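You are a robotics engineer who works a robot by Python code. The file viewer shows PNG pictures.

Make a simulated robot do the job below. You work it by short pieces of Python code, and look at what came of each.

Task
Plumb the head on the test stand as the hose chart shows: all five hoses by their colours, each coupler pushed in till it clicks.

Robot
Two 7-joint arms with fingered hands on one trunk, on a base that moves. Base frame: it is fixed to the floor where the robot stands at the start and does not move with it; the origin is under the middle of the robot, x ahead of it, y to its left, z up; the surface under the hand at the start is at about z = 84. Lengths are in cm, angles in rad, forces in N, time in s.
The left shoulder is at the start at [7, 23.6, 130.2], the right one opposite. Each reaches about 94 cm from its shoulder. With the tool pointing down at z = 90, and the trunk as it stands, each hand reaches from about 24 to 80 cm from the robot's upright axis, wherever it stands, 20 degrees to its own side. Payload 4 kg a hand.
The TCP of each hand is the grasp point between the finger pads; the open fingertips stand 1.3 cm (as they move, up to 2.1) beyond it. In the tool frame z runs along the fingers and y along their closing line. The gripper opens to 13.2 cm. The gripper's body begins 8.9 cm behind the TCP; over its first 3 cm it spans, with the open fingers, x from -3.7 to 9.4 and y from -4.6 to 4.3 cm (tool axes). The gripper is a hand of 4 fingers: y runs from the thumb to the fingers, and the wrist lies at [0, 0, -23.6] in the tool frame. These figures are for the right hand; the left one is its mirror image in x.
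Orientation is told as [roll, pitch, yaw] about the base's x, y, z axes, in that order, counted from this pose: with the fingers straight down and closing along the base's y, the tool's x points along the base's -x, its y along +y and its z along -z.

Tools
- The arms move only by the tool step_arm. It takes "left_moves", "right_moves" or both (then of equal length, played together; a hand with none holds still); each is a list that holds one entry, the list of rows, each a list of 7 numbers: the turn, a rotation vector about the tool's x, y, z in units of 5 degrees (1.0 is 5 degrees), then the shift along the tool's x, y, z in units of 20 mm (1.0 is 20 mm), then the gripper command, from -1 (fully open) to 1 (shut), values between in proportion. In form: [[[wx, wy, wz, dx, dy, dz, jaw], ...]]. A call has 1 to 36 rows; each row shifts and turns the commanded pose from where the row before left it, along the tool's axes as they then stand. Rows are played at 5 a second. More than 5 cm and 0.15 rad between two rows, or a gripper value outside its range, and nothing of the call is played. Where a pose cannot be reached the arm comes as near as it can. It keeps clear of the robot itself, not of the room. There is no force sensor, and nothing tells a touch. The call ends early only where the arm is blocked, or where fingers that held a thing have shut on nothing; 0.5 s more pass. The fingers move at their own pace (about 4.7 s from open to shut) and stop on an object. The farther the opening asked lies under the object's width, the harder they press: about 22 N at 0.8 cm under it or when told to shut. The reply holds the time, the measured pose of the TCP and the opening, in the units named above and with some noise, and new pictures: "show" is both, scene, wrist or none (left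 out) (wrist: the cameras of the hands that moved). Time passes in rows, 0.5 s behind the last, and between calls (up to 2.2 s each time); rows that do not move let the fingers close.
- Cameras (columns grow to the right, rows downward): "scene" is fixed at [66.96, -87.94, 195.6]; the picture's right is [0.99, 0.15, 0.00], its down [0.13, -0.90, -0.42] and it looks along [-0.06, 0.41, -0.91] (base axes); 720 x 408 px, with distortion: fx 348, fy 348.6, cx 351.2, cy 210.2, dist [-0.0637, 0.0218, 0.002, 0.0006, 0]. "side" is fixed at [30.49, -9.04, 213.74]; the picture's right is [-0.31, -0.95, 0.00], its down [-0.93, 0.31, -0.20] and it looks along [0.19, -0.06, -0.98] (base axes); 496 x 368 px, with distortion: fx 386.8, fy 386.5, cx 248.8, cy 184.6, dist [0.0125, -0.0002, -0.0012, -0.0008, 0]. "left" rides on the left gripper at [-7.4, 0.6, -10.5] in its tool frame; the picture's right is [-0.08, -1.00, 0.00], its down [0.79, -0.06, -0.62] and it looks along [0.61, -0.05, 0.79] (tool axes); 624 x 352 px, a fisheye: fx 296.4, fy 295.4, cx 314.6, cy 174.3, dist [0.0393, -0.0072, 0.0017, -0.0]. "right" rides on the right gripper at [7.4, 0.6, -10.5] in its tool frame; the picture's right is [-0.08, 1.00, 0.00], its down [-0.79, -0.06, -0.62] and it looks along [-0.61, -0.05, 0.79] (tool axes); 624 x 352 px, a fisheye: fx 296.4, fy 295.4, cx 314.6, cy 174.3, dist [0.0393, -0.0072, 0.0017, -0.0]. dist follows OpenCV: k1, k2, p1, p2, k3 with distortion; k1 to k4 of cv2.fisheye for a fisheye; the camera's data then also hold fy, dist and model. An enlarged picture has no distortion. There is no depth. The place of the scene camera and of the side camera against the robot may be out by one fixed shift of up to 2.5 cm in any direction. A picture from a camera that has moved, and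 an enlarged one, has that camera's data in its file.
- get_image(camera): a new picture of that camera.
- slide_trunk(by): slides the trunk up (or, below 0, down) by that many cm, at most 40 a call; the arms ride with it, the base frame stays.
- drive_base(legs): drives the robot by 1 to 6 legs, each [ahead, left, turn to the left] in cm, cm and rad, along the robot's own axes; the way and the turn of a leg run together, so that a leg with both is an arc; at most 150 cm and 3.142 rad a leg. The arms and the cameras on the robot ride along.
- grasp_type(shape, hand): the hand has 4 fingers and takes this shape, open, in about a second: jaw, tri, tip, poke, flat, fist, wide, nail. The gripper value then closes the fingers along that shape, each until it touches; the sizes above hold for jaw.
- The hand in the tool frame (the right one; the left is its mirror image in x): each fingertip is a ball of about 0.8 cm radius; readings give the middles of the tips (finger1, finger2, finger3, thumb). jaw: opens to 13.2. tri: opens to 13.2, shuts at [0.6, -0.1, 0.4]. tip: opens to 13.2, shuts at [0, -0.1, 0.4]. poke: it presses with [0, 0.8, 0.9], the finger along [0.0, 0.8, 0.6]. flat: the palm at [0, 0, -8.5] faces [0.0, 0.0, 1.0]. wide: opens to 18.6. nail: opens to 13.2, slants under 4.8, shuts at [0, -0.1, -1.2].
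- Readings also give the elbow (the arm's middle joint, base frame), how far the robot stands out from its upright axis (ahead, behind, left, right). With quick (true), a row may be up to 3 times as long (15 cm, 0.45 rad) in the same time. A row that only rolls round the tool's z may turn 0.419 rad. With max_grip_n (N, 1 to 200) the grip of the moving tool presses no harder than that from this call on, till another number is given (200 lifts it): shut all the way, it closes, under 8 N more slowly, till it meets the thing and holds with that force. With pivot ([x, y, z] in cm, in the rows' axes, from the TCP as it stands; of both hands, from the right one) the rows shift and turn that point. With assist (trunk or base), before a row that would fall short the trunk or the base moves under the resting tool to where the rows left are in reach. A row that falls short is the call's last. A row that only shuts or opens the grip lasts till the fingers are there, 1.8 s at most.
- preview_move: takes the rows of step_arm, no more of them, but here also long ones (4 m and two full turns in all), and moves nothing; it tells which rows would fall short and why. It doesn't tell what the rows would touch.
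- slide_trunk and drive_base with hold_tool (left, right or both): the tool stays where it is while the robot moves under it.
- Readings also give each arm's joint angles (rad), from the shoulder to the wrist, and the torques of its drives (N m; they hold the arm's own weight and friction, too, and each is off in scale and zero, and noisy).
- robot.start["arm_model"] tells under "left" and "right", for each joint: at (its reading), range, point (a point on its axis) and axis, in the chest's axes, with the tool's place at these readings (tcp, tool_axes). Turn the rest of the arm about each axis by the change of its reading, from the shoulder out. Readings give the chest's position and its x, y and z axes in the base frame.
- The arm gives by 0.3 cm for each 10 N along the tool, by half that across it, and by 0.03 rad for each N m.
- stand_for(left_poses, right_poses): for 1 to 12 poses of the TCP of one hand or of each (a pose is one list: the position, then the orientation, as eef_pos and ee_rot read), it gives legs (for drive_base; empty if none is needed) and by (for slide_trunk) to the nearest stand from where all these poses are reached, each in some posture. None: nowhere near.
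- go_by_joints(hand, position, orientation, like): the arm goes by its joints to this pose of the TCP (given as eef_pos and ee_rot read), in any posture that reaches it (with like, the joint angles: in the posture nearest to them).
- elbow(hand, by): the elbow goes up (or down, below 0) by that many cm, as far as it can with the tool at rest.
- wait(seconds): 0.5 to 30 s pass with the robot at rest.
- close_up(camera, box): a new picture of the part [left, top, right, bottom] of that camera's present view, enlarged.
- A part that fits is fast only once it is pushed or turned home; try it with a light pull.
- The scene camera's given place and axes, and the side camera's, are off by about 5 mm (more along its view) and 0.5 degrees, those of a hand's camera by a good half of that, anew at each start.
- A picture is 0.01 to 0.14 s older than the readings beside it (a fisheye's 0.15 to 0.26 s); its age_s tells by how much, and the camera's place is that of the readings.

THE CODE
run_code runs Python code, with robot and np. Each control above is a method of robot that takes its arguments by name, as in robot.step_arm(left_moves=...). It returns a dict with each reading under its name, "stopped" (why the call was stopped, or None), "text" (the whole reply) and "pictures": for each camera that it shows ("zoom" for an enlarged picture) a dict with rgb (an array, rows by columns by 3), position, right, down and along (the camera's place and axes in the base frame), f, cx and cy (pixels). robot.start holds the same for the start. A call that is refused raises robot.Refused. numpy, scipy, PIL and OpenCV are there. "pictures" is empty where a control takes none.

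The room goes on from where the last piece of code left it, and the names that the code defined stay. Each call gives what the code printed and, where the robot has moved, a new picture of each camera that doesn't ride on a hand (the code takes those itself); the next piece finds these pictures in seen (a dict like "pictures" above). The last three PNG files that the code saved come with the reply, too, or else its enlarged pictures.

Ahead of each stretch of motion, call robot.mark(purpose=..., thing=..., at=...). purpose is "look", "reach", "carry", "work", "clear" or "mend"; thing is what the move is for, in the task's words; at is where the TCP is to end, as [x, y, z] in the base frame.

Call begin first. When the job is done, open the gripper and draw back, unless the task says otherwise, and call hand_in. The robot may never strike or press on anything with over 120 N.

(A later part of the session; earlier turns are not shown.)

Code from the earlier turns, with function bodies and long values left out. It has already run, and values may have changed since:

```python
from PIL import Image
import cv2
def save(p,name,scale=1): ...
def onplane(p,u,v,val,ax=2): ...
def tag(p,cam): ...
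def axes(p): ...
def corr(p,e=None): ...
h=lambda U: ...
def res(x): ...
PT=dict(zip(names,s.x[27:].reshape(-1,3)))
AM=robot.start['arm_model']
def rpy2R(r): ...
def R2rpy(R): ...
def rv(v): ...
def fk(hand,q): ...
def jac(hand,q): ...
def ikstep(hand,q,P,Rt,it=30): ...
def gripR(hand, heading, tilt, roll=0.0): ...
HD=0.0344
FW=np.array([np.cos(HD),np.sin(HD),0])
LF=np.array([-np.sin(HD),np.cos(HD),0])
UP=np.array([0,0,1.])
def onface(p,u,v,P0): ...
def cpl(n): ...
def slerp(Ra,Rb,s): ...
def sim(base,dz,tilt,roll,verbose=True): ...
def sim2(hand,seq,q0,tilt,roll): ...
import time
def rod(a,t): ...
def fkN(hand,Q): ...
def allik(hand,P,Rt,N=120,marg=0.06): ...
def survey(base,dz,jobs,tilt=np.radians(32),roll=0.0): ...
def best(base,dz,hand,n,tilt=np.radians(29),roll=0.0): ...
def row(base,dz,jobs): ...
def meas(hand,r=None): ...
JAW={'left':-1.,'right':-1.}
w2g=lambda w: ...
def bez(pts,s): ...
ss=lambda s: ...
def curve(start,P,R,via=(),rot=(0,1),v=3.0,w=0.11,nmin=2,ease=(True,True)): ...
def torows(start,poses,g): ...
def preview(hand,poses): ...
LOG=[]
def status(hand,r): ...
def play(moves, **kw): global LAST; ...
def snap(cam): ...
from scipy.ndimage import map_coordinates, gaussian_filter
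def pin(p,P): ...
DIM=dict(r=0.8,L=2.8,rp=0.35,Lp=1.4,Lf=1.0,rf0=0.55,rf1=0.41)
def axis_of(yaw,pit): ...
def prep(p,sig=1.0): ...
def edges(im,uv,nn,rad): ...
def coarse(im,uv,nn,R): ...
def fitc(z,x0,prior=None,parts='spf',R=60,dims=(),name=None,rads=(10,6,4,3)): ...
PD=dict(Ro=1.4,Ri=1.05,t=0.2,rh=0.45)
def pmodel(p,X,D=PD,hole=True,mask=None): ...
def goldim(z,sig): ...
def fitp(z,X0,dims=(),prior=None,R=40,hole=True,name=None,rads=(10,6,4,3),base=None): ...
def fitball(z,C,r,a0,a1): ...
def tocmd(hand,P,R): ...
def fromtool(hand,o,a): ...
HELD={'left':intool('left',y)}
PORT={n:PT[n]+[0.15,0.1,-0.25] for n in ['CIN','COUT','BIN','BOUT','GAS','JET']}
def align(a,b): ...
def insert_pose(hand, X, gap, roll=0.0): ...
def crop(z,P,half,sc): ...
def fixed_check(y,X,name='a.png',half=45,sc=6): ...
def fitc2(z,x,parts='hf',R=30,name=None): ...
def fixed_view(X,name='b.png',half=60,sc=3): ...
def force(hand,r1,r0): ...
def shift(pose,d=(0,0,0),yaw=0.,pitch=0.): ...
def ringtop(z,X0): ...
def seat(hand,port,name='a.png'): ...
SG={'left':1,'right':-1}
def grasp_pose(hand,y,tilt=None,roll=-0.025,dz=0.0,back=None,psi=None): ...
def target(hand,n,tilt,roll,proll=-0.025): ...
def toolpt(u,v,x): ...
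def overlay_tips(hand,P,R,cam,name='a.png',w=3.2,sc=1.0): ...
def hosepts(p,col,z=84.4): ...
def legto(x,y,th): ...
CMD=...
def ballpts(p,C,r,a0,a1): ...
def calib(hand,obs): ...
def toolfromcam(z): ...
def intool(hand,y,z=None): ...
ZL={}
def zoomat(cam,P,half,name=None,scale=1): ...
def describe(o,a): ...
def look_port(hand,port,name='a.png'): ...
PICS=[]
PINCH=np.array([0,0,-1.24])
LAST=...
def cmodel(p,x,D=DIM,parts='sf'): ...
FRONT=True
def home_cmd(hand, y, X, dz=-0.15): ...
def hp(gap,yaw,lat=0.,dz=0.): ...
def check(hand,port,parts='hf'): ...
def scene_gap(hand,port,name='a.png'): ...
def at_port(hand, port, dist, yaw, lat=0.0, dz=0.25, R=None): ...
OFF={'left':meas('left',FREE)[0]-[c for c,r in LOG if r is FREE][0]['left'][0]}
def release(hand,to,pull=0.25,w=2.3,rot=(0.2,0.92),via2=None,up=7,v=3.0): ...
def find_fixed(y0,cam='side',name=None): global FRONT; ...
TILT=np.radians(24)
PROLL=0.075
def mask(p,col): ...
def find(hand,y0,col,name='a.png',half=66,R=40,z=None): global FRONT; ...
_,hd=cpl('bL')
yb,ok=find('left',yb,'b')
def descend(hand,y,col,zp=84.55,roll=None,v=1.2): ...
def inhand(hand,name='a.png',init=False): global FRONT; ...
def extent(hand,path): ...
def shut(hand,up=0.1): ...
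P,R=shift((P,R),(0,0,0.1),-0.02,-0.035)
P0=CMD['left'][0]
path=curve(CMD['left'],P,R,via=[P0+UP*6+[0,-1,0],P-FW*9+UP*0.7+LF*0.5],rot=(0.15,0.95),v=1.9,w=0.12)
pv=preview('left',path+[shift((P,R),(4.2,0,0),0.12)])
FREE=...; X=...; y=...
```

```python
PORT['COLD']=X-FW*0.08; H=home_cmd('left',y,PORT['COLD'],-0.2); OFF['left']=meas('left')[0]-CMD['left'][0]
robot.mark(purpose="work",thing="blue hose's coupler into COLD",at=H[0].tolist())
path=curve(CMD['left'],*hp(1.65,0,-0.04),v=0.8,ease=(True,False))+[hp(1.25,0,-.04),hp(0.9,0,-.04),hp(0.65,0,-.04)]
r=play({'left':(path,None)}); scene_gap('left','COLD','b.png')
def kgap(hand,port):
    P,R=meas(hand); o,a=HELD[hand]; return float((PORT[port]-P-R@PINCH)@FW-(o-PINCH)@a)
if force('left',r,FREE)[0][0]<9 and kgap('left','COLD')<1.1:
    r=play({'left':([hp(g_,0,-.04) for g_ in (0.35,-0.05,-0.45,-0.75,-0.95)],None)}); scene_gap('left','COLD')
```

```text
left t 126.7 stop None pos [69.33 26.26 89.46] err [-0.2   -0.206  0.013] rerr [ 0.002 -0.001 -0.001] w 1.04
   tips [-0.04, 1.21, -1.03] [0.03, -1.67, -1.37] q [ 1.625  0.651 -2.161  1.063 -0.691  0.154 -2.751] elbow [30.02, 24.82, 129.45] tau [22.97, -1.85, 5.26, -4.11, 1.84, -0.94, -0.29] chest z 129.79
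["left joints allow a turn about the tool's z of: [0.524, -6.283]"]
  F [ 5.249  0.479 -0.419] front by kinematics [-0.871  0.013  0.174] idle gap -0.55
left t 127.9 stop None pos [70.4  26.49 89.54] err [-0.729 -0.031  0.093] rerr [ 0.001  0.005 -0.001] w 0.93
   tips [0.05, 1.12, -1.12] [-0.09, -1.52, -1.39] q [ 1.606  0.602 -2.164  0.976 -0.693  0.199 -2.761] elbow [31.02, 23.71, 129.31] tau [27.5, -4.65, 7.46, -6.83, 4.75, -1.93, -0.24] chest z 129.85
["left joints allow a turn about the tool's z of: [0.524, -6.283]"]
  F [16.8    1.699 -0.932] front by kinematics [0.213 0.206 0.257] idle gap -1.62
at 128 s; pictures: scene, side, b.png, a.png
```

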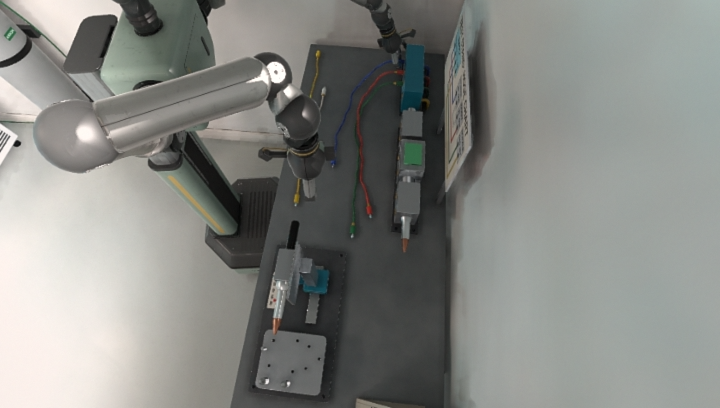

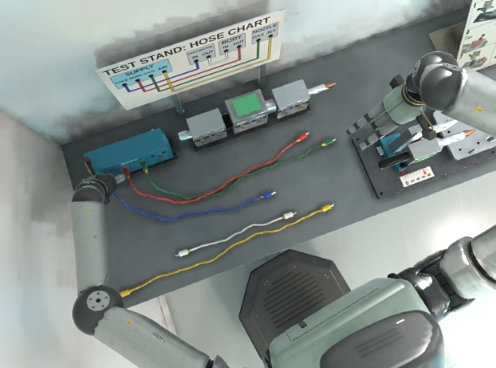

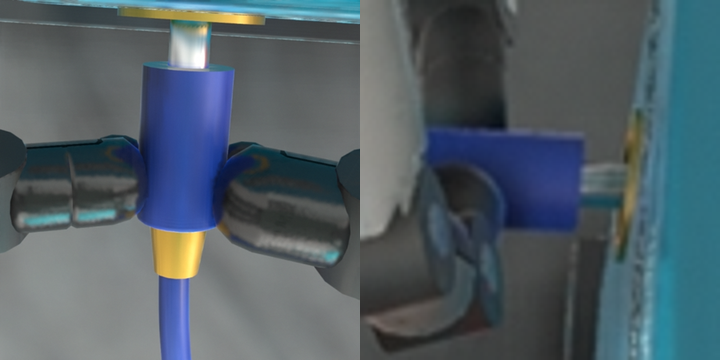

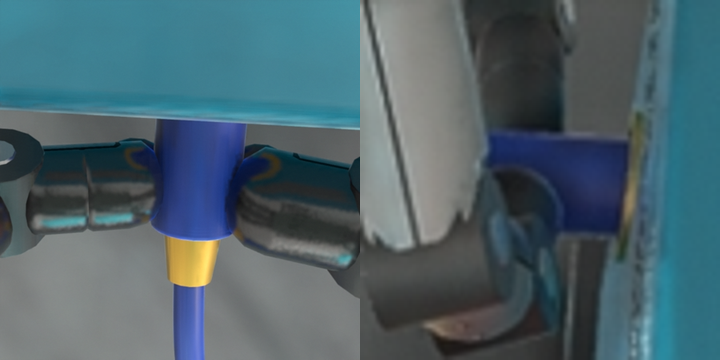

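```python
c0=CMD['left']
robot.mark(purpose="work",thing="blue hose's coupler: press home and light pull at COLD",at=meas('left')[0].tolist())
r=play({'left':([shift(c0,(d,-0.1,0)) for d in (0.17,0.22,-0.3,-0.85,-1.25)],None)}); scene_gap('left','COLD')
q=corr(snap('side')); 
z1=zoomat('side',[62,-42,85],45,'b.png'); 
```

```text
left t 129.4 stop None pos [70.24 26.43 89.57] err [0.357 0.052 0.123] rerr [ 0.002 -0.004  0.001] w 0.82
   tips [0.07, 1.27, -1.14] [0.05, -1.42, -1.34] q [ 1.62   0.634 -2.161  1.031 -0.689  0.166 -2.752] elbow [30.95, 24.63, 129.5] tau [20.15, -1.06, 3.06, -1.82, -0.49, 0.49, -0.31] chest z 129.79
["left joints allow a turn about the tool's z of: [0.524, -6.283]"]
  F [-5.724 -2.363  1.833] front by kinematics [0.041 0.15  0.283] idle gap -1.53
at 129 s; pictures: scene, side, a.png, b.png
```

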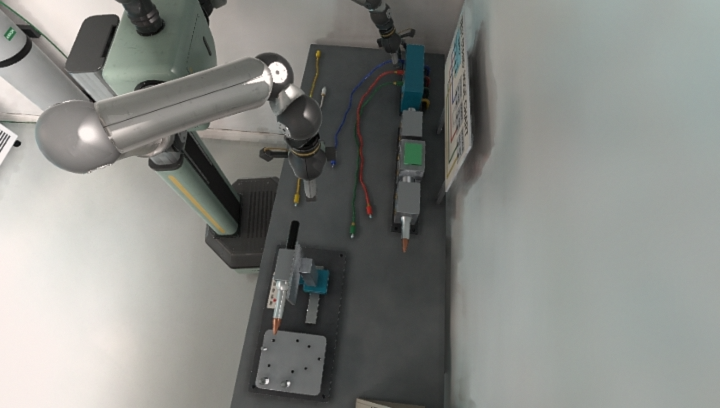

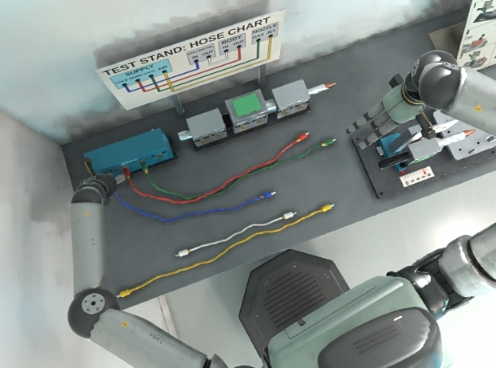

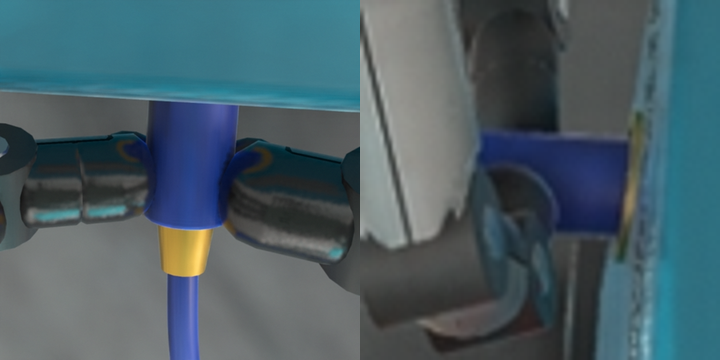

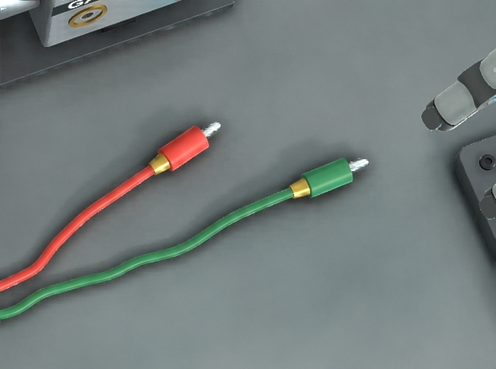

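```python
def from_px(z,T,F):
    q=corr(z); T_=onplane(q,*T,85.3); F_=onplane(q,*F,85.3); hd=np.arctan2(*(T_-F_)[1::-1]); y=np.r_[(T_+F_)/2+1.2*axis_of(hd,0)+[0.15,0,-0.6],hd,0]; print('  px',y,'len %.2f'%np.linalg.norm(T_-F_)); return y
yr=from_px(z1,(220,125),(154,168)); yg=from_px(z1,(368,161),(294,191))
yw=np.array([41.0,12.2,84.7,1.59,0]); Pw,Rw=grasp_pose('left',yw,psi=0,roll=PROLL,back=2.05)
Ph=np.array([47,17,97.]); path,g=release('left',(Ph,slerp(CMD['left'][1],Rw,0.7)),pull=0,via2=Ph+[7,3,1])
pv=preview('left',path); print(pv.split('\n')[0],len(path),extent('left',path))
if pv.startswith('every'):
    robot.mark(purpose="clear",thing="blue hose's coupler",at=Ph.tolist()); r=play({'left':(path,g)}); fixed_view(PORT['WARM'],half=100,sc=2)
Pg,Rg=grasp_pose('right',yr,psi=0,roll=PROLL,back=2.05)
ch=np.array(LAST['chest position']); A=np.array(LAST['chest axes']).T; q0=np.array(LAST['right_joint angles']); rg=np.array(AM['right']['range'])
for P,R in ((Pg,Rg),(np.array([58,-45,117.]),slerp(CMD['right'][1],Rg,0.6))):
    Q,pts=allik('right',A.T@(P-ch),A.T@R,N=240,marg=0.02); m=np.minimum(Q-rg[:,0],rg[:,1]-Q).min(1)
    for nm,k in (('A',(Q[:,0]>1)&(Q[:,2]<-1.3)&(Q[:,1]<1.5)),('B',(Q[:,1]>1.6)&(Q[:,0]<1))):
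        if k.any():
            i=np.where(k)[0][m[k].argmax()]; print(nm,Q[i],m[i],A@pts[i,3]+ch)
            if nm=='A': qa=Q[i]
for s_ in np.linspace(0,1,7):
    p,R_,pts,_=fk('right',q0+(qa-q0)*s_); print(np.round(A@p+ch),np.round(A@pts[3]+ch))
print(preview('right',curve(CMD['right'],Pg,Rg,via=[Pg+UP*25],rot=(0,.85))))
```

```text
px [ 65.863 -40.368  84.7    -1.3     0.   ] len 5.01
  px [ 61.03  -48.195  84.7    -1.496   0.   ] len 5.03
every row is in reach 17 (array([35.906, 12.226, 87.425]), array([ 75.322,  37.524, 109.317]))
left t 133.9 stop None pos [46.96 16.84 97.22] err [-0.04 -0.16  0.22] rerr [-0.001 -0.001  0.002] w 2.3
   tips [0.07, 1.95, -1.12] [0.0, -2.11, -1.26] q [ 1.977  0.665 -2.244  2.019 -1.346 -0.185 -0.942] elbow [28.18, 25.11, 139.59] tau [16.34, -3.03, 4.42, -2.29, -0.87, -0.45, -0.35] chest z 129.81
["left joints allow a turn about the tool's z of: [2.094, -3.84]"]
A [ 1.603  0.212 -2.333  1.201 -1.251  0.1   -0.654] 0.215242528306139 [ 49.346 -43.767 128.807]
A [ 2.504  0.464 -2.489  1.761 -1.388  0.678 -0.108] 0.07659202017973366 [ 37.838 -54.967 154.042]
[ 52. -52. 123.] [ 25. -66. 156.]
[ 50. -60. 120.] [ 18. -76. 147.]
[ 50. -57. 113.] [ 20. -80. 136.]
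[ 51. -46. 109.] [ 28. -78. 129.]
[ 51. -36. 108.] [ 38. -71. 131.]
[ 52. -36. 109.] [ 42. -63. 141.]
[ 58. -45. 117.] [ 38. -55. 154.]
right hand would fall short: row 11, 12, 13, 14, 15, 16, 17, 18, 19, 20, 21, 22 (row 11: joint 2, 5 at its end (1 is at the shoulder); short by 1.6 cm and 0.105 rad; another posture of the arm reaches the last pose; with assist the robot looks for a place from which the rows are in reach)
right fingertips at the last pose, as now bent (base frame): [[56.1, -43.3, 86.3], [63.2, -39.1, 84.8], [54.8, -39.3, 84.4], [67.4, -37.9, 84.6]]
at 134 s; pictures: scene, side, b.png
```

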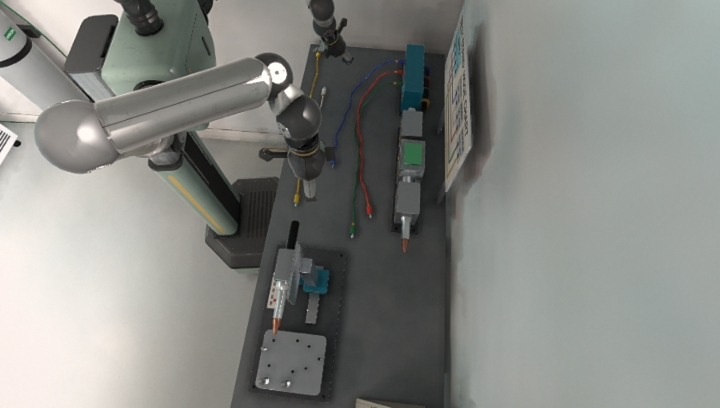

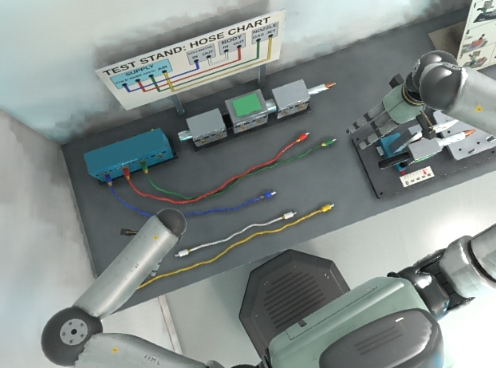

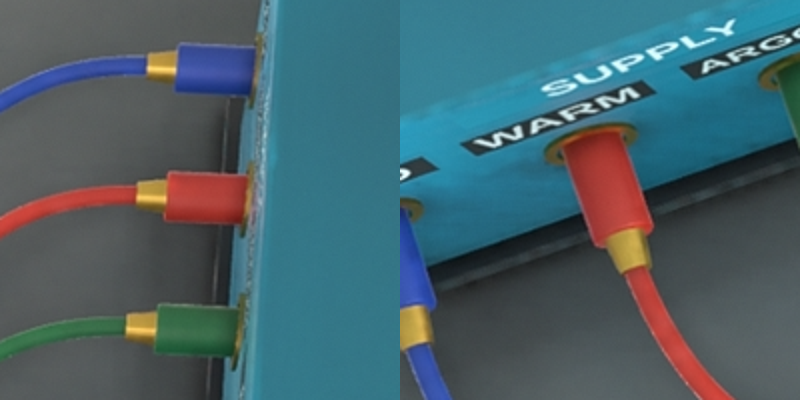

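```python
KP=np.array([[2.3,11.1,-1.2],[-2.3,11.1,-1.2],[9.6,0,-8.9],[0,-7,-4.6],[0,0,0],[-7,0,-15]])
def boxd(W,lo,hi): return np.linalg.norm(np.maximum(0,np.maximum(np.array(lo)-W,W-np.array(hi))),axis=1).min()
def evalpath(qs,qe):
    W=[];T=[]
    for s_ in np.linspace(0,1,21):
        p,R_,pts,_=fk('right',qs+(qe-qs)*s_); W.append((p+KP@R_.T)@A.T+ch); T.append(A@p+ch)
    W=np.vstack(W);T=np.array(T)
    return min(boxd(W,[41,-80,84],[57,-60,113]),boxd(W,[43,-62,84],[48,-52,106])),min(T[0,2],T[-1,2])-T[:,2].min(),W[:,2].min(),W[:,0].max(),np.linalg.norm(np.diff(T,axis=0),axis=1).sum()
R00=CMD['right'][1]; out=[]
for Ps,fs in (([52.2,-51.5,123.2],0),([54,-44,115],.3),([56,-42,108],.4),([58,-40,104],.5),([60,-40,102],.6),([58,-40,110],.5)):
    Ps=np.array(Ps,float); Rs=slerp(R00,Rg,fs); qs=q0.copy()
    for s_ in np.linspace(0,1,10)[1:]: qs,ep,er,_=ikstep('right',qs,A.T@(CMD['right'][0]+(Ps-CMD['right'][0])*s_-ch),A.T@slerp(R00,Rs,s_))
    if ep>0.2: print('no',Ps); continue
    for Pe,fe in (([64,-39,98],1),([62,-39,104],.9),([60,-38,110],.8)):
        Pe=np.array(Pe,float); Re=slerp(R00,Rg,fe); Q,pts=allik('right',A.T@(Pe-ch),A.T@Re,N=120,marg=0.03); k=(Q[:,0]>1)&(Q[:,2]<-1.3)&(Q[:,1]<1.5)
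        if not k.any(): continue
        Q=Q[k]; qe=Q[np.minimum(Q-rg[:,0],rg[:,1]-Q).min(1).argmax()]; ev=evalpath(qs,qe); out.append((Ps,Rs,Pe,Re,qe)); print(len(out)-1,Ps,Pe,'jig %.1f sink %.1f zmin %.1f xmax %.1f len %.0f'%ev)
```

```text
0 [ 52.2 -51.5 123.2] [ 64. -39.  98.] jig 0.0 sink 7.0 zmin 91.0 xmax 70.5 len 72
1 [ 52.2 -51.5 123.2] [ 62. -39. 104.] jig 0.0 sink 7.1 zmin 96.9 xmax 68.9 len 67
2 [ 52.2 -51.5 123.2] [ 60. -38. 110.] jig 0.0 sink 7.3 zmin 102.3 xmax 67.1 len 64
3 [ 54. -44. 115.] [ 64. -39.  98.] jig 0.0 sink 8.8 zmin 89.2 xmax 70.5 len 83
4 [ 54. -44. 115.] [ 62. -39. 104.] jig 0.0 sink 8.8 zmin 94.7 xmax 68.9 len 79
5 [ 54. -44. 115.] [ 60. -38. 110.] jig 0.0 sink 9.0 zmin 99.3 xmax 67.1 len 75
6 [ 56. -42. 108.] [ 64. -39.  98.] jig 0.0 sink 11.0 zmin 86.6 xmax 70.5 len 95
7 [ 56. -42. 108.] [ 62. -39. 104.] jig 0.0 sink 11.4 zmin 91.6 xmax 68.9 len 89
8 [ 56. -42. 108.] [ 60. -38. 110.] jig 0.0 sink 10.7 zmin 96.0 xmax 67.1 len 86
no [ 58. -40. 104.]
no [ 60. -40. 102.]
no [ 58. -40. 110.]
at 134 s; pictures: none, as the robot has not moved
```

```python
out=[]
for Pe in ([60,-44,121],[60,-44,124],[64,-42,122],[56,-46,123]):
    for nm,Re in (('yaw',gripR('right',-2.2,0.0)),('g',gripR('right',-1.3,0.15,-0.15)),('g2',gripR('right',-1.3,0.3,-0.35)),('same',R00)):
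        Pe=np.array(Pe,float); Q,pts=allik('right',A.T@(Pe-ch),A.T@Re,N=150,marg=0.03); k=(Q[:,0]>1)&(Q[:,2]<-1.3)&(Q[:,1]<1.5)&(abs(Q[:,5])<1.3)
        if not k.any(): continue
        Q=Q[k]; m=np.minimum(Q-rg[:,0],rg[:,1]-Q).min(1); qe=Q[m.argmax()]; ev=evalpath(q0,qe); out.append((Pe,Re,qe)); print(len(out)-1,Pe,nm,'m %.2f'%m.max(),'jig %.1f sink %.1f zmin %.1f xmax %.1f len %.0f'%ev)
```

```text
0 [ 60. -44. 121.] yaw m 0.12 jig 0.0 sink 9.2 zmin 109.8 xmax 65.7 len 53
1 [ 60. -44. 121.] g m 0.16 jig 0.8 sink 9.0 zmin 112.0 xmax 65.8 len 53
2 [ 60. -44. 121.] g2 m 0.17 jig 0.8 sink 9.3 zmin 111.7 xmax 64.5 len 54
3 [ 60. -44. 121.] same m 0.13 jig 0.0 sink 9.2 zmin 109.7 xmax 66.9 len 52
4 [ 60. -44. 124.] yaw m 0.09 jig 0.0 sink 10.6 zmin 110.5 xmax 65.7 len 53
5 [ 60. -44. 124.] g m 0.13 jig 1.2 sink 10.1 zmin 112.9 xmax 65.8 len 54
6 [ 60. -44. 124.] g2 m 0.16 jig 1.5 sink 10.2 zmin 113.2 xmax 64.5 len 55
7 [ 60. -44. 124.] same m 0.09 jig 0.0 sink 10.6 zmin 110.4 xmax 67.0 len 53
8 [ 64. -42. 122.] yaw m 0.10 jig 0.0 sink 11.6 zmin 107.9 xmax 69.7 len 57
9 [ 64. -42. 122.] g m 0.16 jig 0.0 sink 10.9 zmin 110.7 xmax 69.8 len 57
10 [ 64. -42. 122.] g2 m 0.18 jig 0.0 sink 11.0 zmin 111.0 xmax 68.5 len 58
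11 [ 64. -42. 122.] same m 0.09 jig 0.0 sink 11.6 zmin 108.1 xmax 70.9 len 57
12 [ 56. -46. 123.] yaw m 0.09 jig 0.2 sink 9.3 zmin 111.9 xmax 61.7 len 50
13 [ 56. -46. 123.] g m 0.11 jig 2.1 sink 9.0 zmin 114.0 xmax 61.8 len 51
14 [ 56. -46. 123.] g2 m 0.13 jig 2.4 sink 9.3 zmin 113.7 xmax 60.5 len 51
15 [ 56. -46. 123.] same m 0.08 jig 0.2 sink 9.3 zmin 111.7 xmax 63.1 len 50
at 134 s; pictures: none, as the robot has not moved
```

```python
Pe,Re,qe=out[14]
robot.mark(purpose="reach",thing="red hose's other coupler",at=Pg.tolist())
try:
    r=robot.go_by_joints(hand='right',position=Pe.tolist(),orientation=R2rpy(Re).tolist(),like=qe.tolist()); LAST=r
    CMD['right']=(Pe,Re); status('right',r); status('left',r)
    path=curve(CMD['right'],Pg+UP*2.6,Rg,via=[Pg+UP*18],rot=(0,.9),v=3); print(preview('right',path+[(Pg-UP*.3,Rg)]).split('\n')[0],len(path))
except robot.Refused as e: print(e)
```

```text
right t 140.7 stop None pos [ 56.07 -46.05 123.  ] err [ 0.07 -0.05  0.  ] rerr [0.    0.005 0.004] w 2.69
   tips [0.02, 2.17, -1.11] [0.02, -2.3, -1.37] q [ 2.84   0.723 -2.398  2.232 -1.342  0.332 -0.407] elbow [28.97, -64.39, 155.66] tau [12.05, -6.22, 6.26, -4.54, -0.39, -0.49, -0.06] chest z 129.86
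left t 140.7 stop None pos [46.98 16.81 97.21] err [-0.02 -0.19  0.21] rerr [-0.002 -0.001  0.001] w 2.3
   tips [0.07, 1.95, -1.12] [0.0, -2.11, -1.26] q [ 1.976  0.663 -2.243  2.018 -1.346 -0.183 -0.944] elbow [28.22, 24.88, 139.66] tau [16.59, -3.02, 3.75, -2.23, -0.77, -0.52, -0.34] chest z 129.86
every row is in reach 16
at 141 s; pictures: scene, side
```

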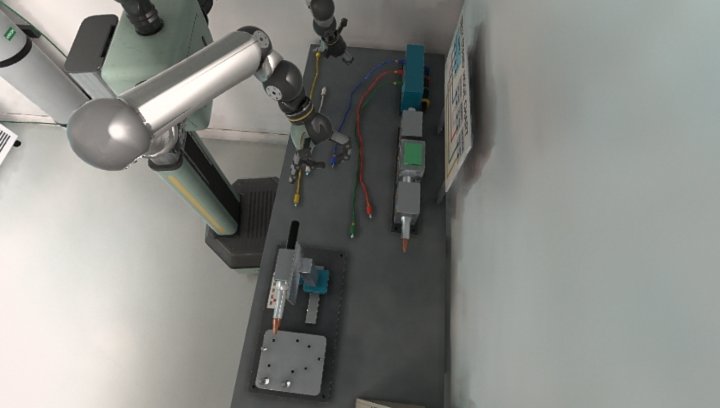

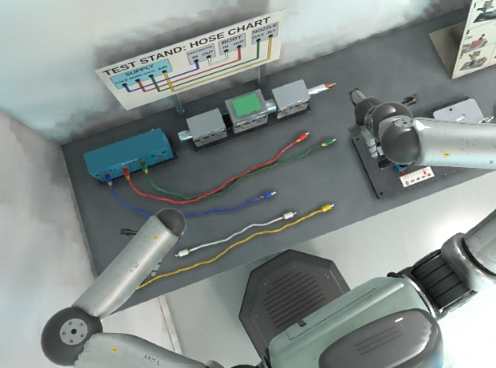

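```python
W=np.vstack([P+KP@R.T for P,R in path]); print('jig',boxd(W,[43,-62,84],[48,-52,106]),'head',boxd(W,[73,-55,87],[80,-3,98]))
r=play({'right':(path,w2g(2.35))}); FREE=r
yr,ok=find('right',yr,'r'); describe(*intool('right',yr))
if ok: y,ok=descend('right',yr,'r',zp=min(84.7,yr[2]+0.05))
```

```text
jig 6.584844584584993 head 1.218579364490168
right t 144.9 stop None pos [ 65.26 -38.94  86.24] err [ 0.008 -0.006  0.061] rerr [-0.    -0.     0.002] w 2.28
   tips [0.02, 1.91, -1.1] [0.0, -2.23, -1.2] q [ 1.709  0.206 -2.414  1.309 -1.206  0.168 -0.586] elbow [49.32, -43.52, 132.38] tau [25.84, 0.03, 5.33, -1.97, -0.85, -0.2, -0.09] chest z 129.84
["right joints allow a turn about the tool's z of: [3.665, -2.443]"]
  find [ 66.228 -40.671  84.886  -1.289  -0.017] score 1.01 fit 0.29 0.11 OK
  pinch from front 2.54 above axis 2.46 aside 0.39 tilt 24.9 yaw -0.5
right t 146.7 stop None pos [ 65.65 -39.43  83.92] err [ 0.121 -0.14   0.401] rerr [-0.    -0.005 -0.001] w 2.36
   tips [0.02, 1.91, -1.1] [0.03, -2.01, -1.43] q [ 1.637  0.215 -2.377  1.239 -1.216  0.117 -0.632] elbow [49.18, -43.92, 129.79] tau [19.95, -1.26, 5.26, -1.11, 0.59, 0.66, -0.2] chest z 129.98
["right joints allow a turn about the tool's z of: [3.665, -2.443]"]
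  F [ -1.059   1.459 -10.216]
  find [ 66.06  -40.486  84.844  -1.283  -0.001] score 1.01 fit 0.18 0.11 OK
  pinch from front 1.85 above axis 0.34 aside 0.00 tilt 24.0 yaw -0.6
at 147 s; pictures: scene, side, a.png
```

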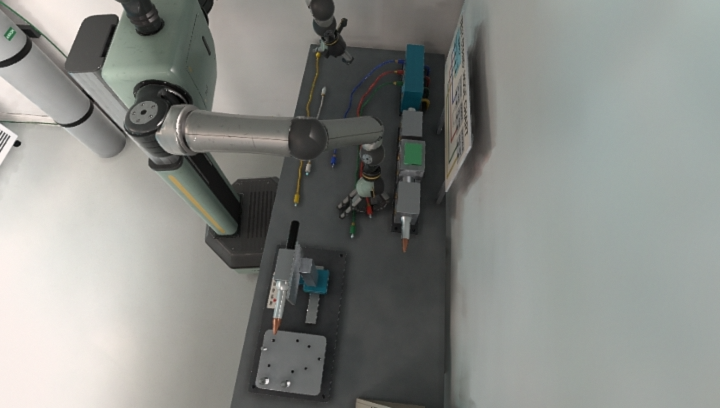

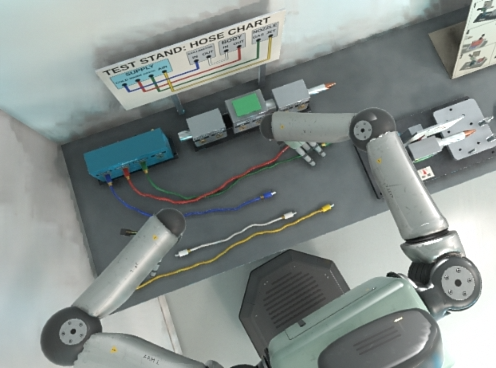

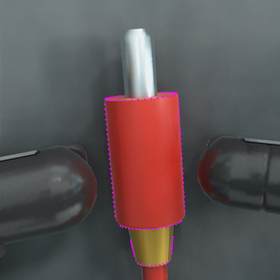

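```python
def shut(hand,y,up=0.1,want=2.15):
    o,a=intool(hand,y); d=np.clip((o-PINCH)@a-want,-0.4,0.4)
    c1=(CMD[hand][0]+UP*up+d*axis_of(y[3],0),CMD[hand][1]); c0=(c1[0]+UP*0.1,c1[1])
    r=play({hand:([c0,c1,c1],[JAW[hand],JAW[hand],1.0])}); return inhand(hand,init=True)
def carry(hand,port,thing,via,roll=0.0,v=1.9,rot=(0.15,0.95),extra=None):
    global FREE
    P,R=insert_pose(hand,PORT[port],3.3,roll); P,R=shift((P,R),(0,0,0.1),-0.012*SG[hand],-0.025); P0=CMD[hand][0]
    path=curve(CMD[hand],P,R,via=via(P0,P),rot=rot,v=v,w=0.12); ex=extent(hand,path); print(len(path),ex)
    pv=preview(hand,path+[shift((P,R),(3.2,0,0),0.12*SG[hand])]); print(pv.split('\n')[0])
    if not(pv.startswith('every') and 0.8<LAST[hand+'_width']<1.25 and ex[1][1]<40.2): return None,None
    robot.mark(purpose="carry",thing=thing,at=(P+FW*3.3).tolist())
    r=play({hand:(path,None),**(extra or {})}); FREE=r
    if r['stopped'] is not None: return None,None
    y,X=look_port(hand,port); fixed_check(y,X,'b.png',half=60,sc=3); return y,X
shut('right',y)
y,X=carry('right','BOUT',"red hose's coupler to BODY OUT",lambda P0,P:[P0+UP*6+[-3,2,0],P-FW*8+UP*0.5])
```

```text
right t 148.7 stop None pos [ 65.44 -38.95  83.8 ] err [-0.004  0.051  0.181] rerr [-0.002  0.008  0.003] w 0.97
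   tips [0.02, 1.23, -1.21] [0.0, -1.6, -1.48] q [ 1.634  0.206 -2.375  1.232 -1.223  0.131 -0.641] elbow [49.38, -43.6, 130.24] tau [22.86, -0.58, 4.64, -2.11, -0.13, -0.27, 0.07] chest z 129.97
["right joints allow a turn about the tool's z of: [3.665, -2.443]"]
  pinch from front 2.05 above axis 0.19 aside 0.20 tilt 24.2 yaw -0.7
  fit 0.15 0.14 dz -0.05
18 (array([ 52.074, -44.114,  82.563]), array([ 74.022, -19.347, 101.671]))
every row is in reach
right t 152.6 stop None pos [ 68.63 -26.27  89.6 ] err [ 0.071  0.012 -0.002] rerr [0.002 0.    0.001] w 1.02
   tips [-0.08, 1.18, -1.18] [-0.05, -1.63, -1.4] q [ 1.735  0.398 -2.178  1.614 -0.939 -0.265 -1.778] elbow [49.2, -50.1, 133.58] tau [24.09, 0.12, 8.47, -1.1, 0.27, -0.54, -0.04] chest z 129.89
["right joints allow a turn about the tool's z of: [5.061, -1.396]"]
  pinch from front 2.04 above axis 0.53 aside 0.18 tilt 25.5 yaw -0.4
  fit 0.49 0.42 dz -0.12
  port [ 73.758 -26.095  90.667] moved [ 0.335 -0.181  0.208] fit 0.54 tip-port [-2.291  0.265 -0.407] yaw 0.3 pitch -2.7 cam d [0. 0. 0.]
at 153 s; pictures: scene, side, a.png, b.png
```

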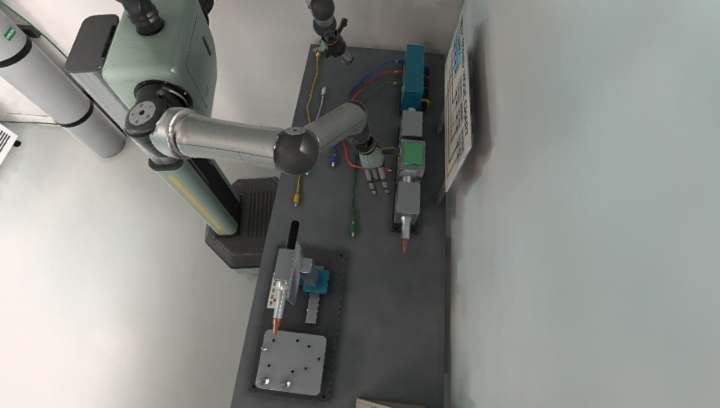

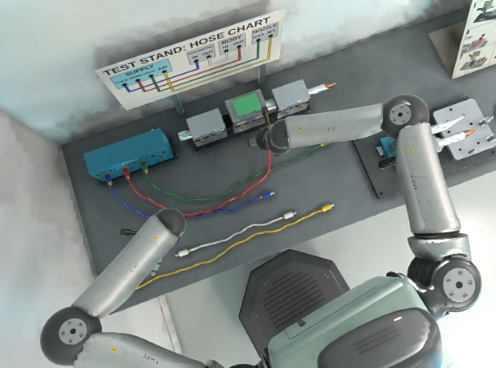

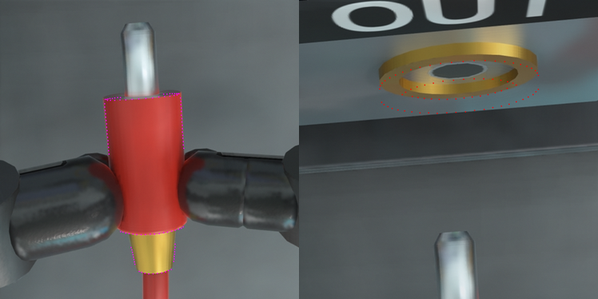

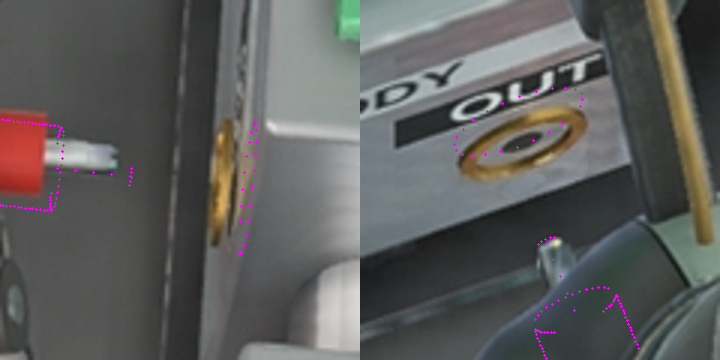

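```python
def pmodel(p,X,D=PD,hole=True,mask=None):
    c=p['position']-X; n=c-(c@FW)*FW; n/=np.linalg.norm(n); b=np.cross(FW,n); segs=[]
    def arc(s,r,t0,t1,k):
        t=np.linspace(t0,t1,k)[:,None]; segs.append(X+s*FW+r*(np.cos(t)*n+np.sin(t)*b))
    arc(0,D['Ro'],-1.5,1.5,24); arc(-D['t'],D['Ro'],1.55,4.73,36)
    arc(-D['t'],D['Ri'],-1.2,1.2,16); arc(0,D['Ri'],2.3,3.98,10)
    uv=[pin(p,s) for s in segs]; nn=[]
    for u in uv:
        t=np.gradient(u,axis=0); t/=np.linalg.norm(t,axis=1)[:,None]; nn.append(np.c_[-t[:,1],t[:,0]])
    return np.vstack(uv),np.vstack(nn)
_fitp=fitp
def fitp(z,X0,R=70,**kw):
    p=corr(z); X=np.array(X0,float); g=np.clip(goldim(z,1.5)[...,0],0,75)
    c=p['position']-X; n=c-(c@FW)*FW; n/=np.linalg.norm(n); b=np.cross(FW,n); t=np.linspace(0,2*np.pi,40,endpoint=False)[:,None]; cs=np.cos(t)*n+np.sin(t)*b
    ui=pin(p,X-0.075*FW+1.1*cs); far=np.cos(t[:,0])<0.1
    uo=np.vstack([pin(p,X-0.2*FW+1.38*cs[far]),pin(p,X-0.06*FW+0.4*cs[::2]),pin(p,X+0.06*FW+1.38*cs[~far])])
    D=np.array([[i,j] for i in range(-R,R+1,2) for j in range(-R,R+1,2)])
    f=lambda u:map_coordinates(g,[(D[:,None]+u)[...,1],(D[:,None]+u)[...,0]],order=1).mean(1)
    du,dv=D[(f(ui)-f(uo)).argmax()]; X=onplane(p,*(pin(p,X)[0]+[du,dv]),X[2])
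    return _fitp(z,X,R=0,hole=False,rads=(6,4,3,3))
_,zp,zc=PICS[-1]; X,e=fitp(zp,PORT['BOUT']); print(X,e,np.stack([FW,LF,UP])@(y[:3]-X))
print('COLD again',fitp(PICS[-2][1],PORT['COLD']))
o=zp['rgb'].copy()
for u,v in pmodel(corr(zp),X,PD,False)[0]: cv2.circle(o,(int(round(u)),int(round(v))),1,(255,0,0),-1)
o2=zc['rgb'].copy()
for u,v in cmodel(corr(zc),y,DIM,'hf')[0]: cv2.circle(o2,(int(round(u)),int(round(v))),0,(0,255,255),-1)
save(np.hstack([o[:,130:530],o2[:,150:450]]),'a.png'); fixed_check(y,X,'b.png',half=60,sc=4)
```

```text
[ 73.647 -25.676  90.336] 0.1559017380543998 [-3.593 -0.166 -0.01 ]
COLD again (array([71.937, 26.34 , 90.42 ]), 0.1650175252445819)
at 153 s; pictures: a.png, b.png
```

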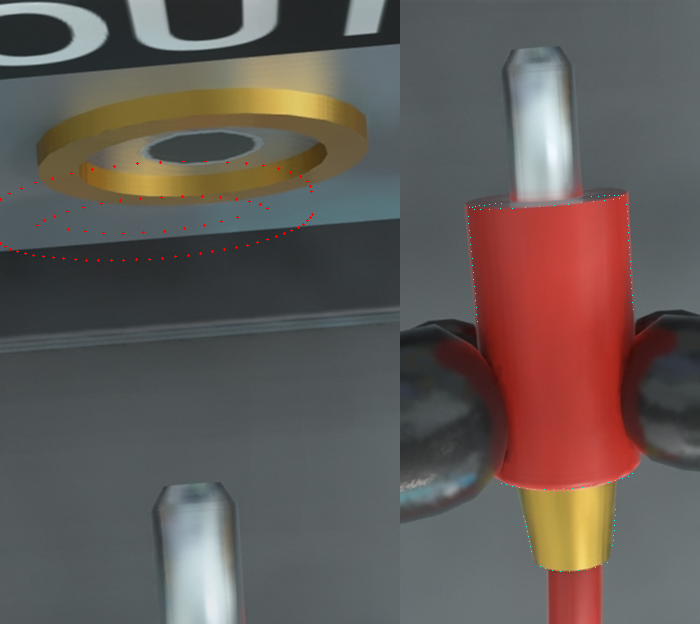

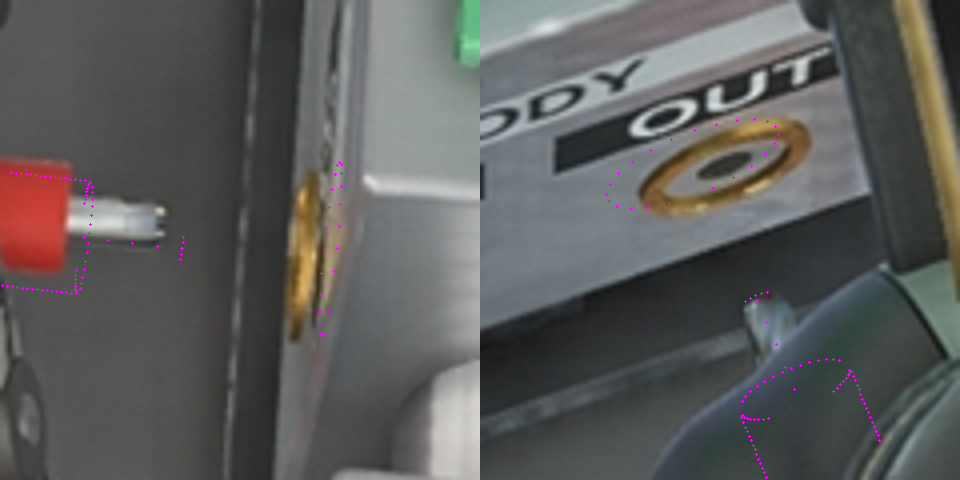

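```python
_fitp2=fitp
def fitp(z,X0,R=140,**kw): return _fitp2(z,X0,R=150)
X,e=fitp(zp,PORT['BOUT']); print(X,e,np.stack([FW,LF,UP])@(y[:3]-X)); print(toolfromcam(zp)[0]-meas('right')[0])
o=zp['rgb'].copy()
for u,v in pmodel(corr(zp),X,PD,False)[0]: cv2.circle(o,(int(round(u)),int(round(v))),1,(255,0,0),-1)
save(o[40:260,130:530],'a.png'); fixed_check(y,X,'b.png',half=60,sc=4)
for FRONT in (True,False):
    for f_ in (lambda:fitc(zc,y,parts='hf',R=0),lambda:fitc2(zc,y,R=0),lambda:fitc2(zc,y,parts='hfp',R=0)):
        y_,e=f_(); print(FRONT,np.stack([FW,LF,UP])@(y_[:3]-X),np.degrees(y_[3:]-[HD,0]),round(e,2))
```

```text
[ 74.006 -26.086  90.603] 0.3019354431406208 [-3.938  0.256 -0.277]
[-0.095  0.065  0.205]
True [-3.922  0.257 -0.216] [ 0.453 -1.918] 0.49
True [-3.953  0.256 -0.338] [ 0.203 -3.526] 0.42
True [-3.959  0.257 -0.362] [ 0.212 -3.74 ] 0.43
False [-3.899  0.246 -0.135] [-0.112 -0.928] 0.4
False [-3.9    0.248 -0.136] [ 0.121 -1.28 ] 0.3
False [-3.856  0.242  0.034] [0.027 1.408] 0.24
at 153 s; pictures: a.png, b.png
```

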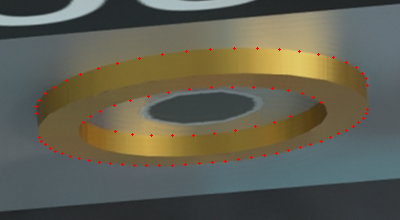

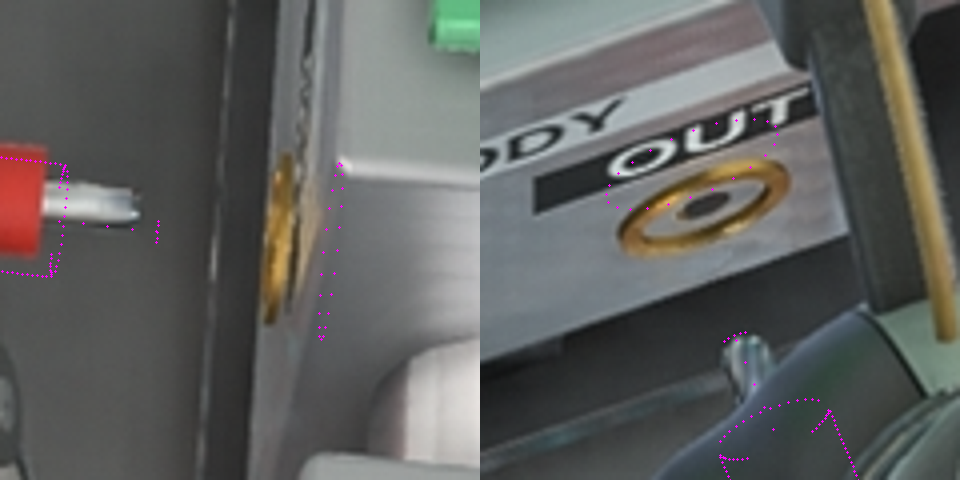

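```python
def inhand(hand,name='a.png',init=False):
    global FRONT
    if init:
        R=gripR(hand,0,TILT); a=R.T@[1,0,0]; HELD[hand]=(PINCH+[0,-.15,0]+2.05*a+R.T@[0,0,-0.4],a)
    x=fromtool(hand,*HELD[hand]); z=zoomat(hand,x[:3]-1.3*axis_of(x[3],0),76); FRONT=(z['position']-x[:3])@axis_of(x[3],x[4])>1.8
    P,R=toolfromcam(z); x[:3]=P+R@HELD[hand][0]
    y1,e1=fitc(z,x,parts='hfp',R=40); y2,e=fitc2(z,y1,parts='hfp',R=0); y=(y1+y2)/2; HELD[hand]=intool(hand,y,z); describe(*HELD[hand]); print('  fit %.2f %.2f dz %.2f'%(e1,e,y2[2]-y1[2]))
    o=z['rgb'].copy()
    for u,v in cmodel(corr(z),y,DIM,'hfp')[0]: cv2.circle(o,(int(round(u)),int(round(v))),1,(255,0,255),-1)
    save(o,name,0.6); return y
def look_port(hand,port,name='a.png'):
    time.sleep(2); snap(hand); time.sleep(1)
    y=inhand(hand,name); zc=ZL[hand]; z=zoomat(hand,PORT[port]-FW*0.8,60); ZL[hand]=zc; PICS.append((port,z,zc))
    X,e=fitp(z,PORT[port]); o=z['rgb'].copy()
    for u,v in np.vstack([pmodel(corr(z),X,PD,False)[0],cmodel(corr(z),y,DIM,'hp')[0]]): cv2.circle(o,(int(round(u)),int(round(v))),1,(255,0,0),-1)
    a=np.array(Image.open(name)); save(np.hstack([a,np.array(Image.fromarray(o).resize(a.shape[1::-1],Image.LANCZOS))]),name,0.9)
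    a=axis_of(y[3],y[4]); B=np.stack([FW,LF,UP])
    print('  port',X,'moved',X-PORT[port],'fit %.2f'%e,'tip-port',B@(y[:3]+1.4*a-X),'yaw %.1f pitch %.1f'%(np.degrees(y[3]-HD),np.degrees(y[4])))
    return y,X
y,X=look_port('right','BOUT'); fixed_check(y,X,'b.png',half=60,sc=4)
```

```text
pinch from front 2.07 above axis 0.41 aside 0.18 tilt 22.5 yaw -0.1
  fit 0.41 0.21 dz 0.16
  port [ 74.004 -26.088  90.609] moved [ 0.581 -0.173  0.15 ] fit 0.28 tip-port [-2.474  0.244 -0.048] yaw -0.0 pitch 0.3
at 153 s; pictures: a.png, b.png
```

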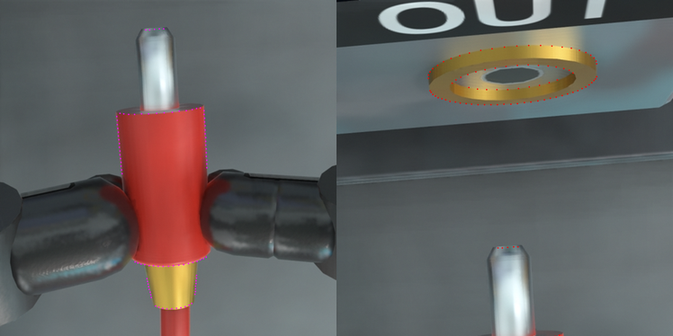

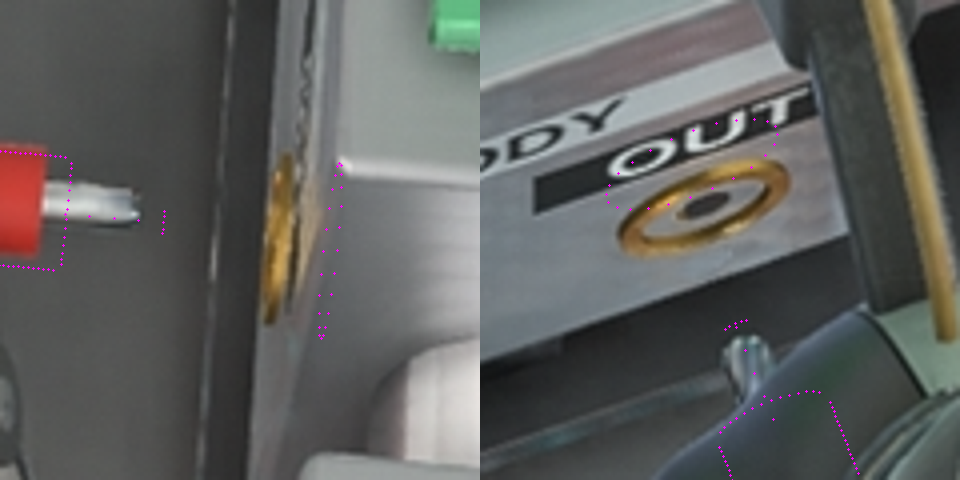

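```python
def stage1(hand,port,y,X,dz,thing):
    global H
    PORT[port]=X; H=home_cmd(hand,y,X,dz); s=SG[hand]
    robot.mark(purpose="work",thing=thing,at=H[0].tolist())
    path=curve(CMD[hand],*hp(1.65,s*0.035,-s*0.12),v=0.8,ease=(True,False))+[hp(1.3,s*0.04,-s*0.13),hp(0.95,s*0.06,-s*0.13),hp(0.65,s*0.09,-s*0.12),hp(0.45,s*0.11,-s*0.1)]
    r=play({hand:(path,None)}); scene_gap(hand,port); return r
X=X-FW*0.38+LF*0.04
r=stage1('right','BOUT',y,X,-0.07,"red hose's coupler into BODY OUT")
```

```text
right t 154.7 stop None pos [ 71.4  -26.24  89.57] err [-0.2    0.096 -0.025] rerr [-0.001 -0.004  0.006] w 1.01
   tips [-0.02, 1.11, -1.23] [-0.05, -1.63, -1.4] q [ 1.707  0.344 -2.161  1.466 -0.974 -0.213 -1.742] elbow [49.17, -48.03, 132.83] tau [26.4, 1.55, 7.48, -2.97, -0.4, -1.49, 0.04] chest z 129.86
["right joints allow a turn about the tool's z of: [5.061, -1.396]"]
  F [ 2.755 -2.977  2.098] front by kinematics [-0.63  -0.052  0.105] idle gap 0.03
at 155 s; pictures: scene, side, a.png
```

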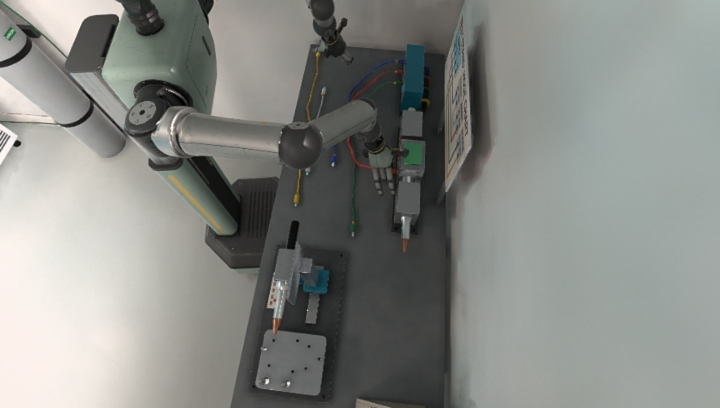

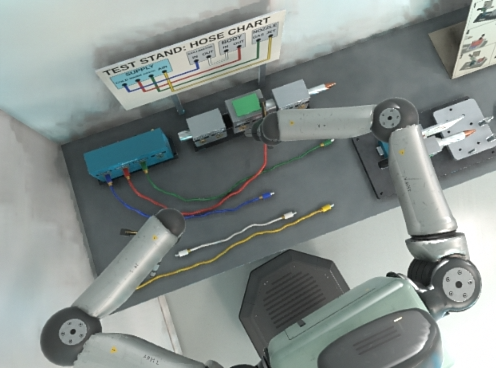

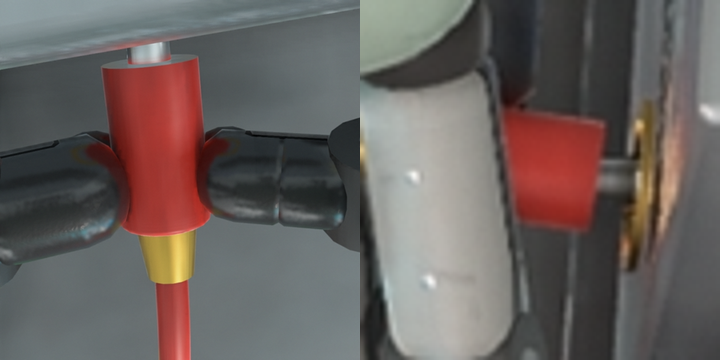

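```python
def regrip(hand,port,dz=-0.2):
    global BK,DZ
    s=SG[hand]; g0=kgap(hand,port); o,a=HELD[hand]; BK=3.45-float((o-PINCH)@a); DZ=dz
    c1=hp(g0-0.05,s*0.08,-s*0.05); c2=hp(g0+BK,s*0.04,0,dz)
    path=[c1,c1]+curve(c1,*c2,v=0.8)
    r=play({hand:(path,[1.0]+[w2g(1.95)]*(len(path)-1))}); HELD[hand]=(o+(BK-0.05)*a,a); scene_gap(hand,port); return g0
def press(hand,port,g0,over=1.1,lat=0.):
    s=SG[hand]; c=shift(CMD[hand],(0,lat,0)); gs=np.linspace(g0,-over,7)[1:]; gs[-2]-=0.08
    path=([c] if lat else [])+[c]+[hp(BK+g,s*(0.045+0.005*i),lat,DZ) for i,g in enumerate(gs)]
    r=play({hand:(path,([JAW[hand]] if lat else [])+[1.0]*7)}); scene_gap(hand,port,'b.png'); return r
def pull(hand,port,thing,amount=0.5):
    c0=CMD[hand]; lag=(c0[0]-meas(hand)[0])@FW+(meas(hand,FREE)[0]-[c for c,r in LOG if r is FREE][0][hand][0])@FW
    robot.mark(purpose="work",thing=thing,at=meas(hand)[0].tolist())
    r=play({hand:([shift(c0,(-(lag+amount)*k,0,0)) for k in (0.35,0.75,1.0)],None)}); scene_gap(hand,port)
g0=regrip('right','BOUT')
```

```text
right t 157.4 stop None pos [ 70.11 -26.6   89.29] err [ 0.06  -0.144 -0.105] rerr [-0.005  0.    -0.001] w 1.93
   tips [0.03, 1.72, -1.12] [0.01, -2.06, -1.27] q [ 1.717  0.379 -2.171  1.539 -0.951 -0.237 -1.78 ] elbow [49.14, -49.28, 133.06] tau [24.34, -0.5, 8.29, -1.44, 0.14, -0.44, -0.08] chest z 129.8
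["right joints allow a turn about the tool's z of: [5.236, -1.396]"]
  F [-0.465 -0.306  0.433] front by kinematics [-0.603 -0.393 -0.173] idle gap 1.14
at 157 s; pictures: scene, side, a.png
```

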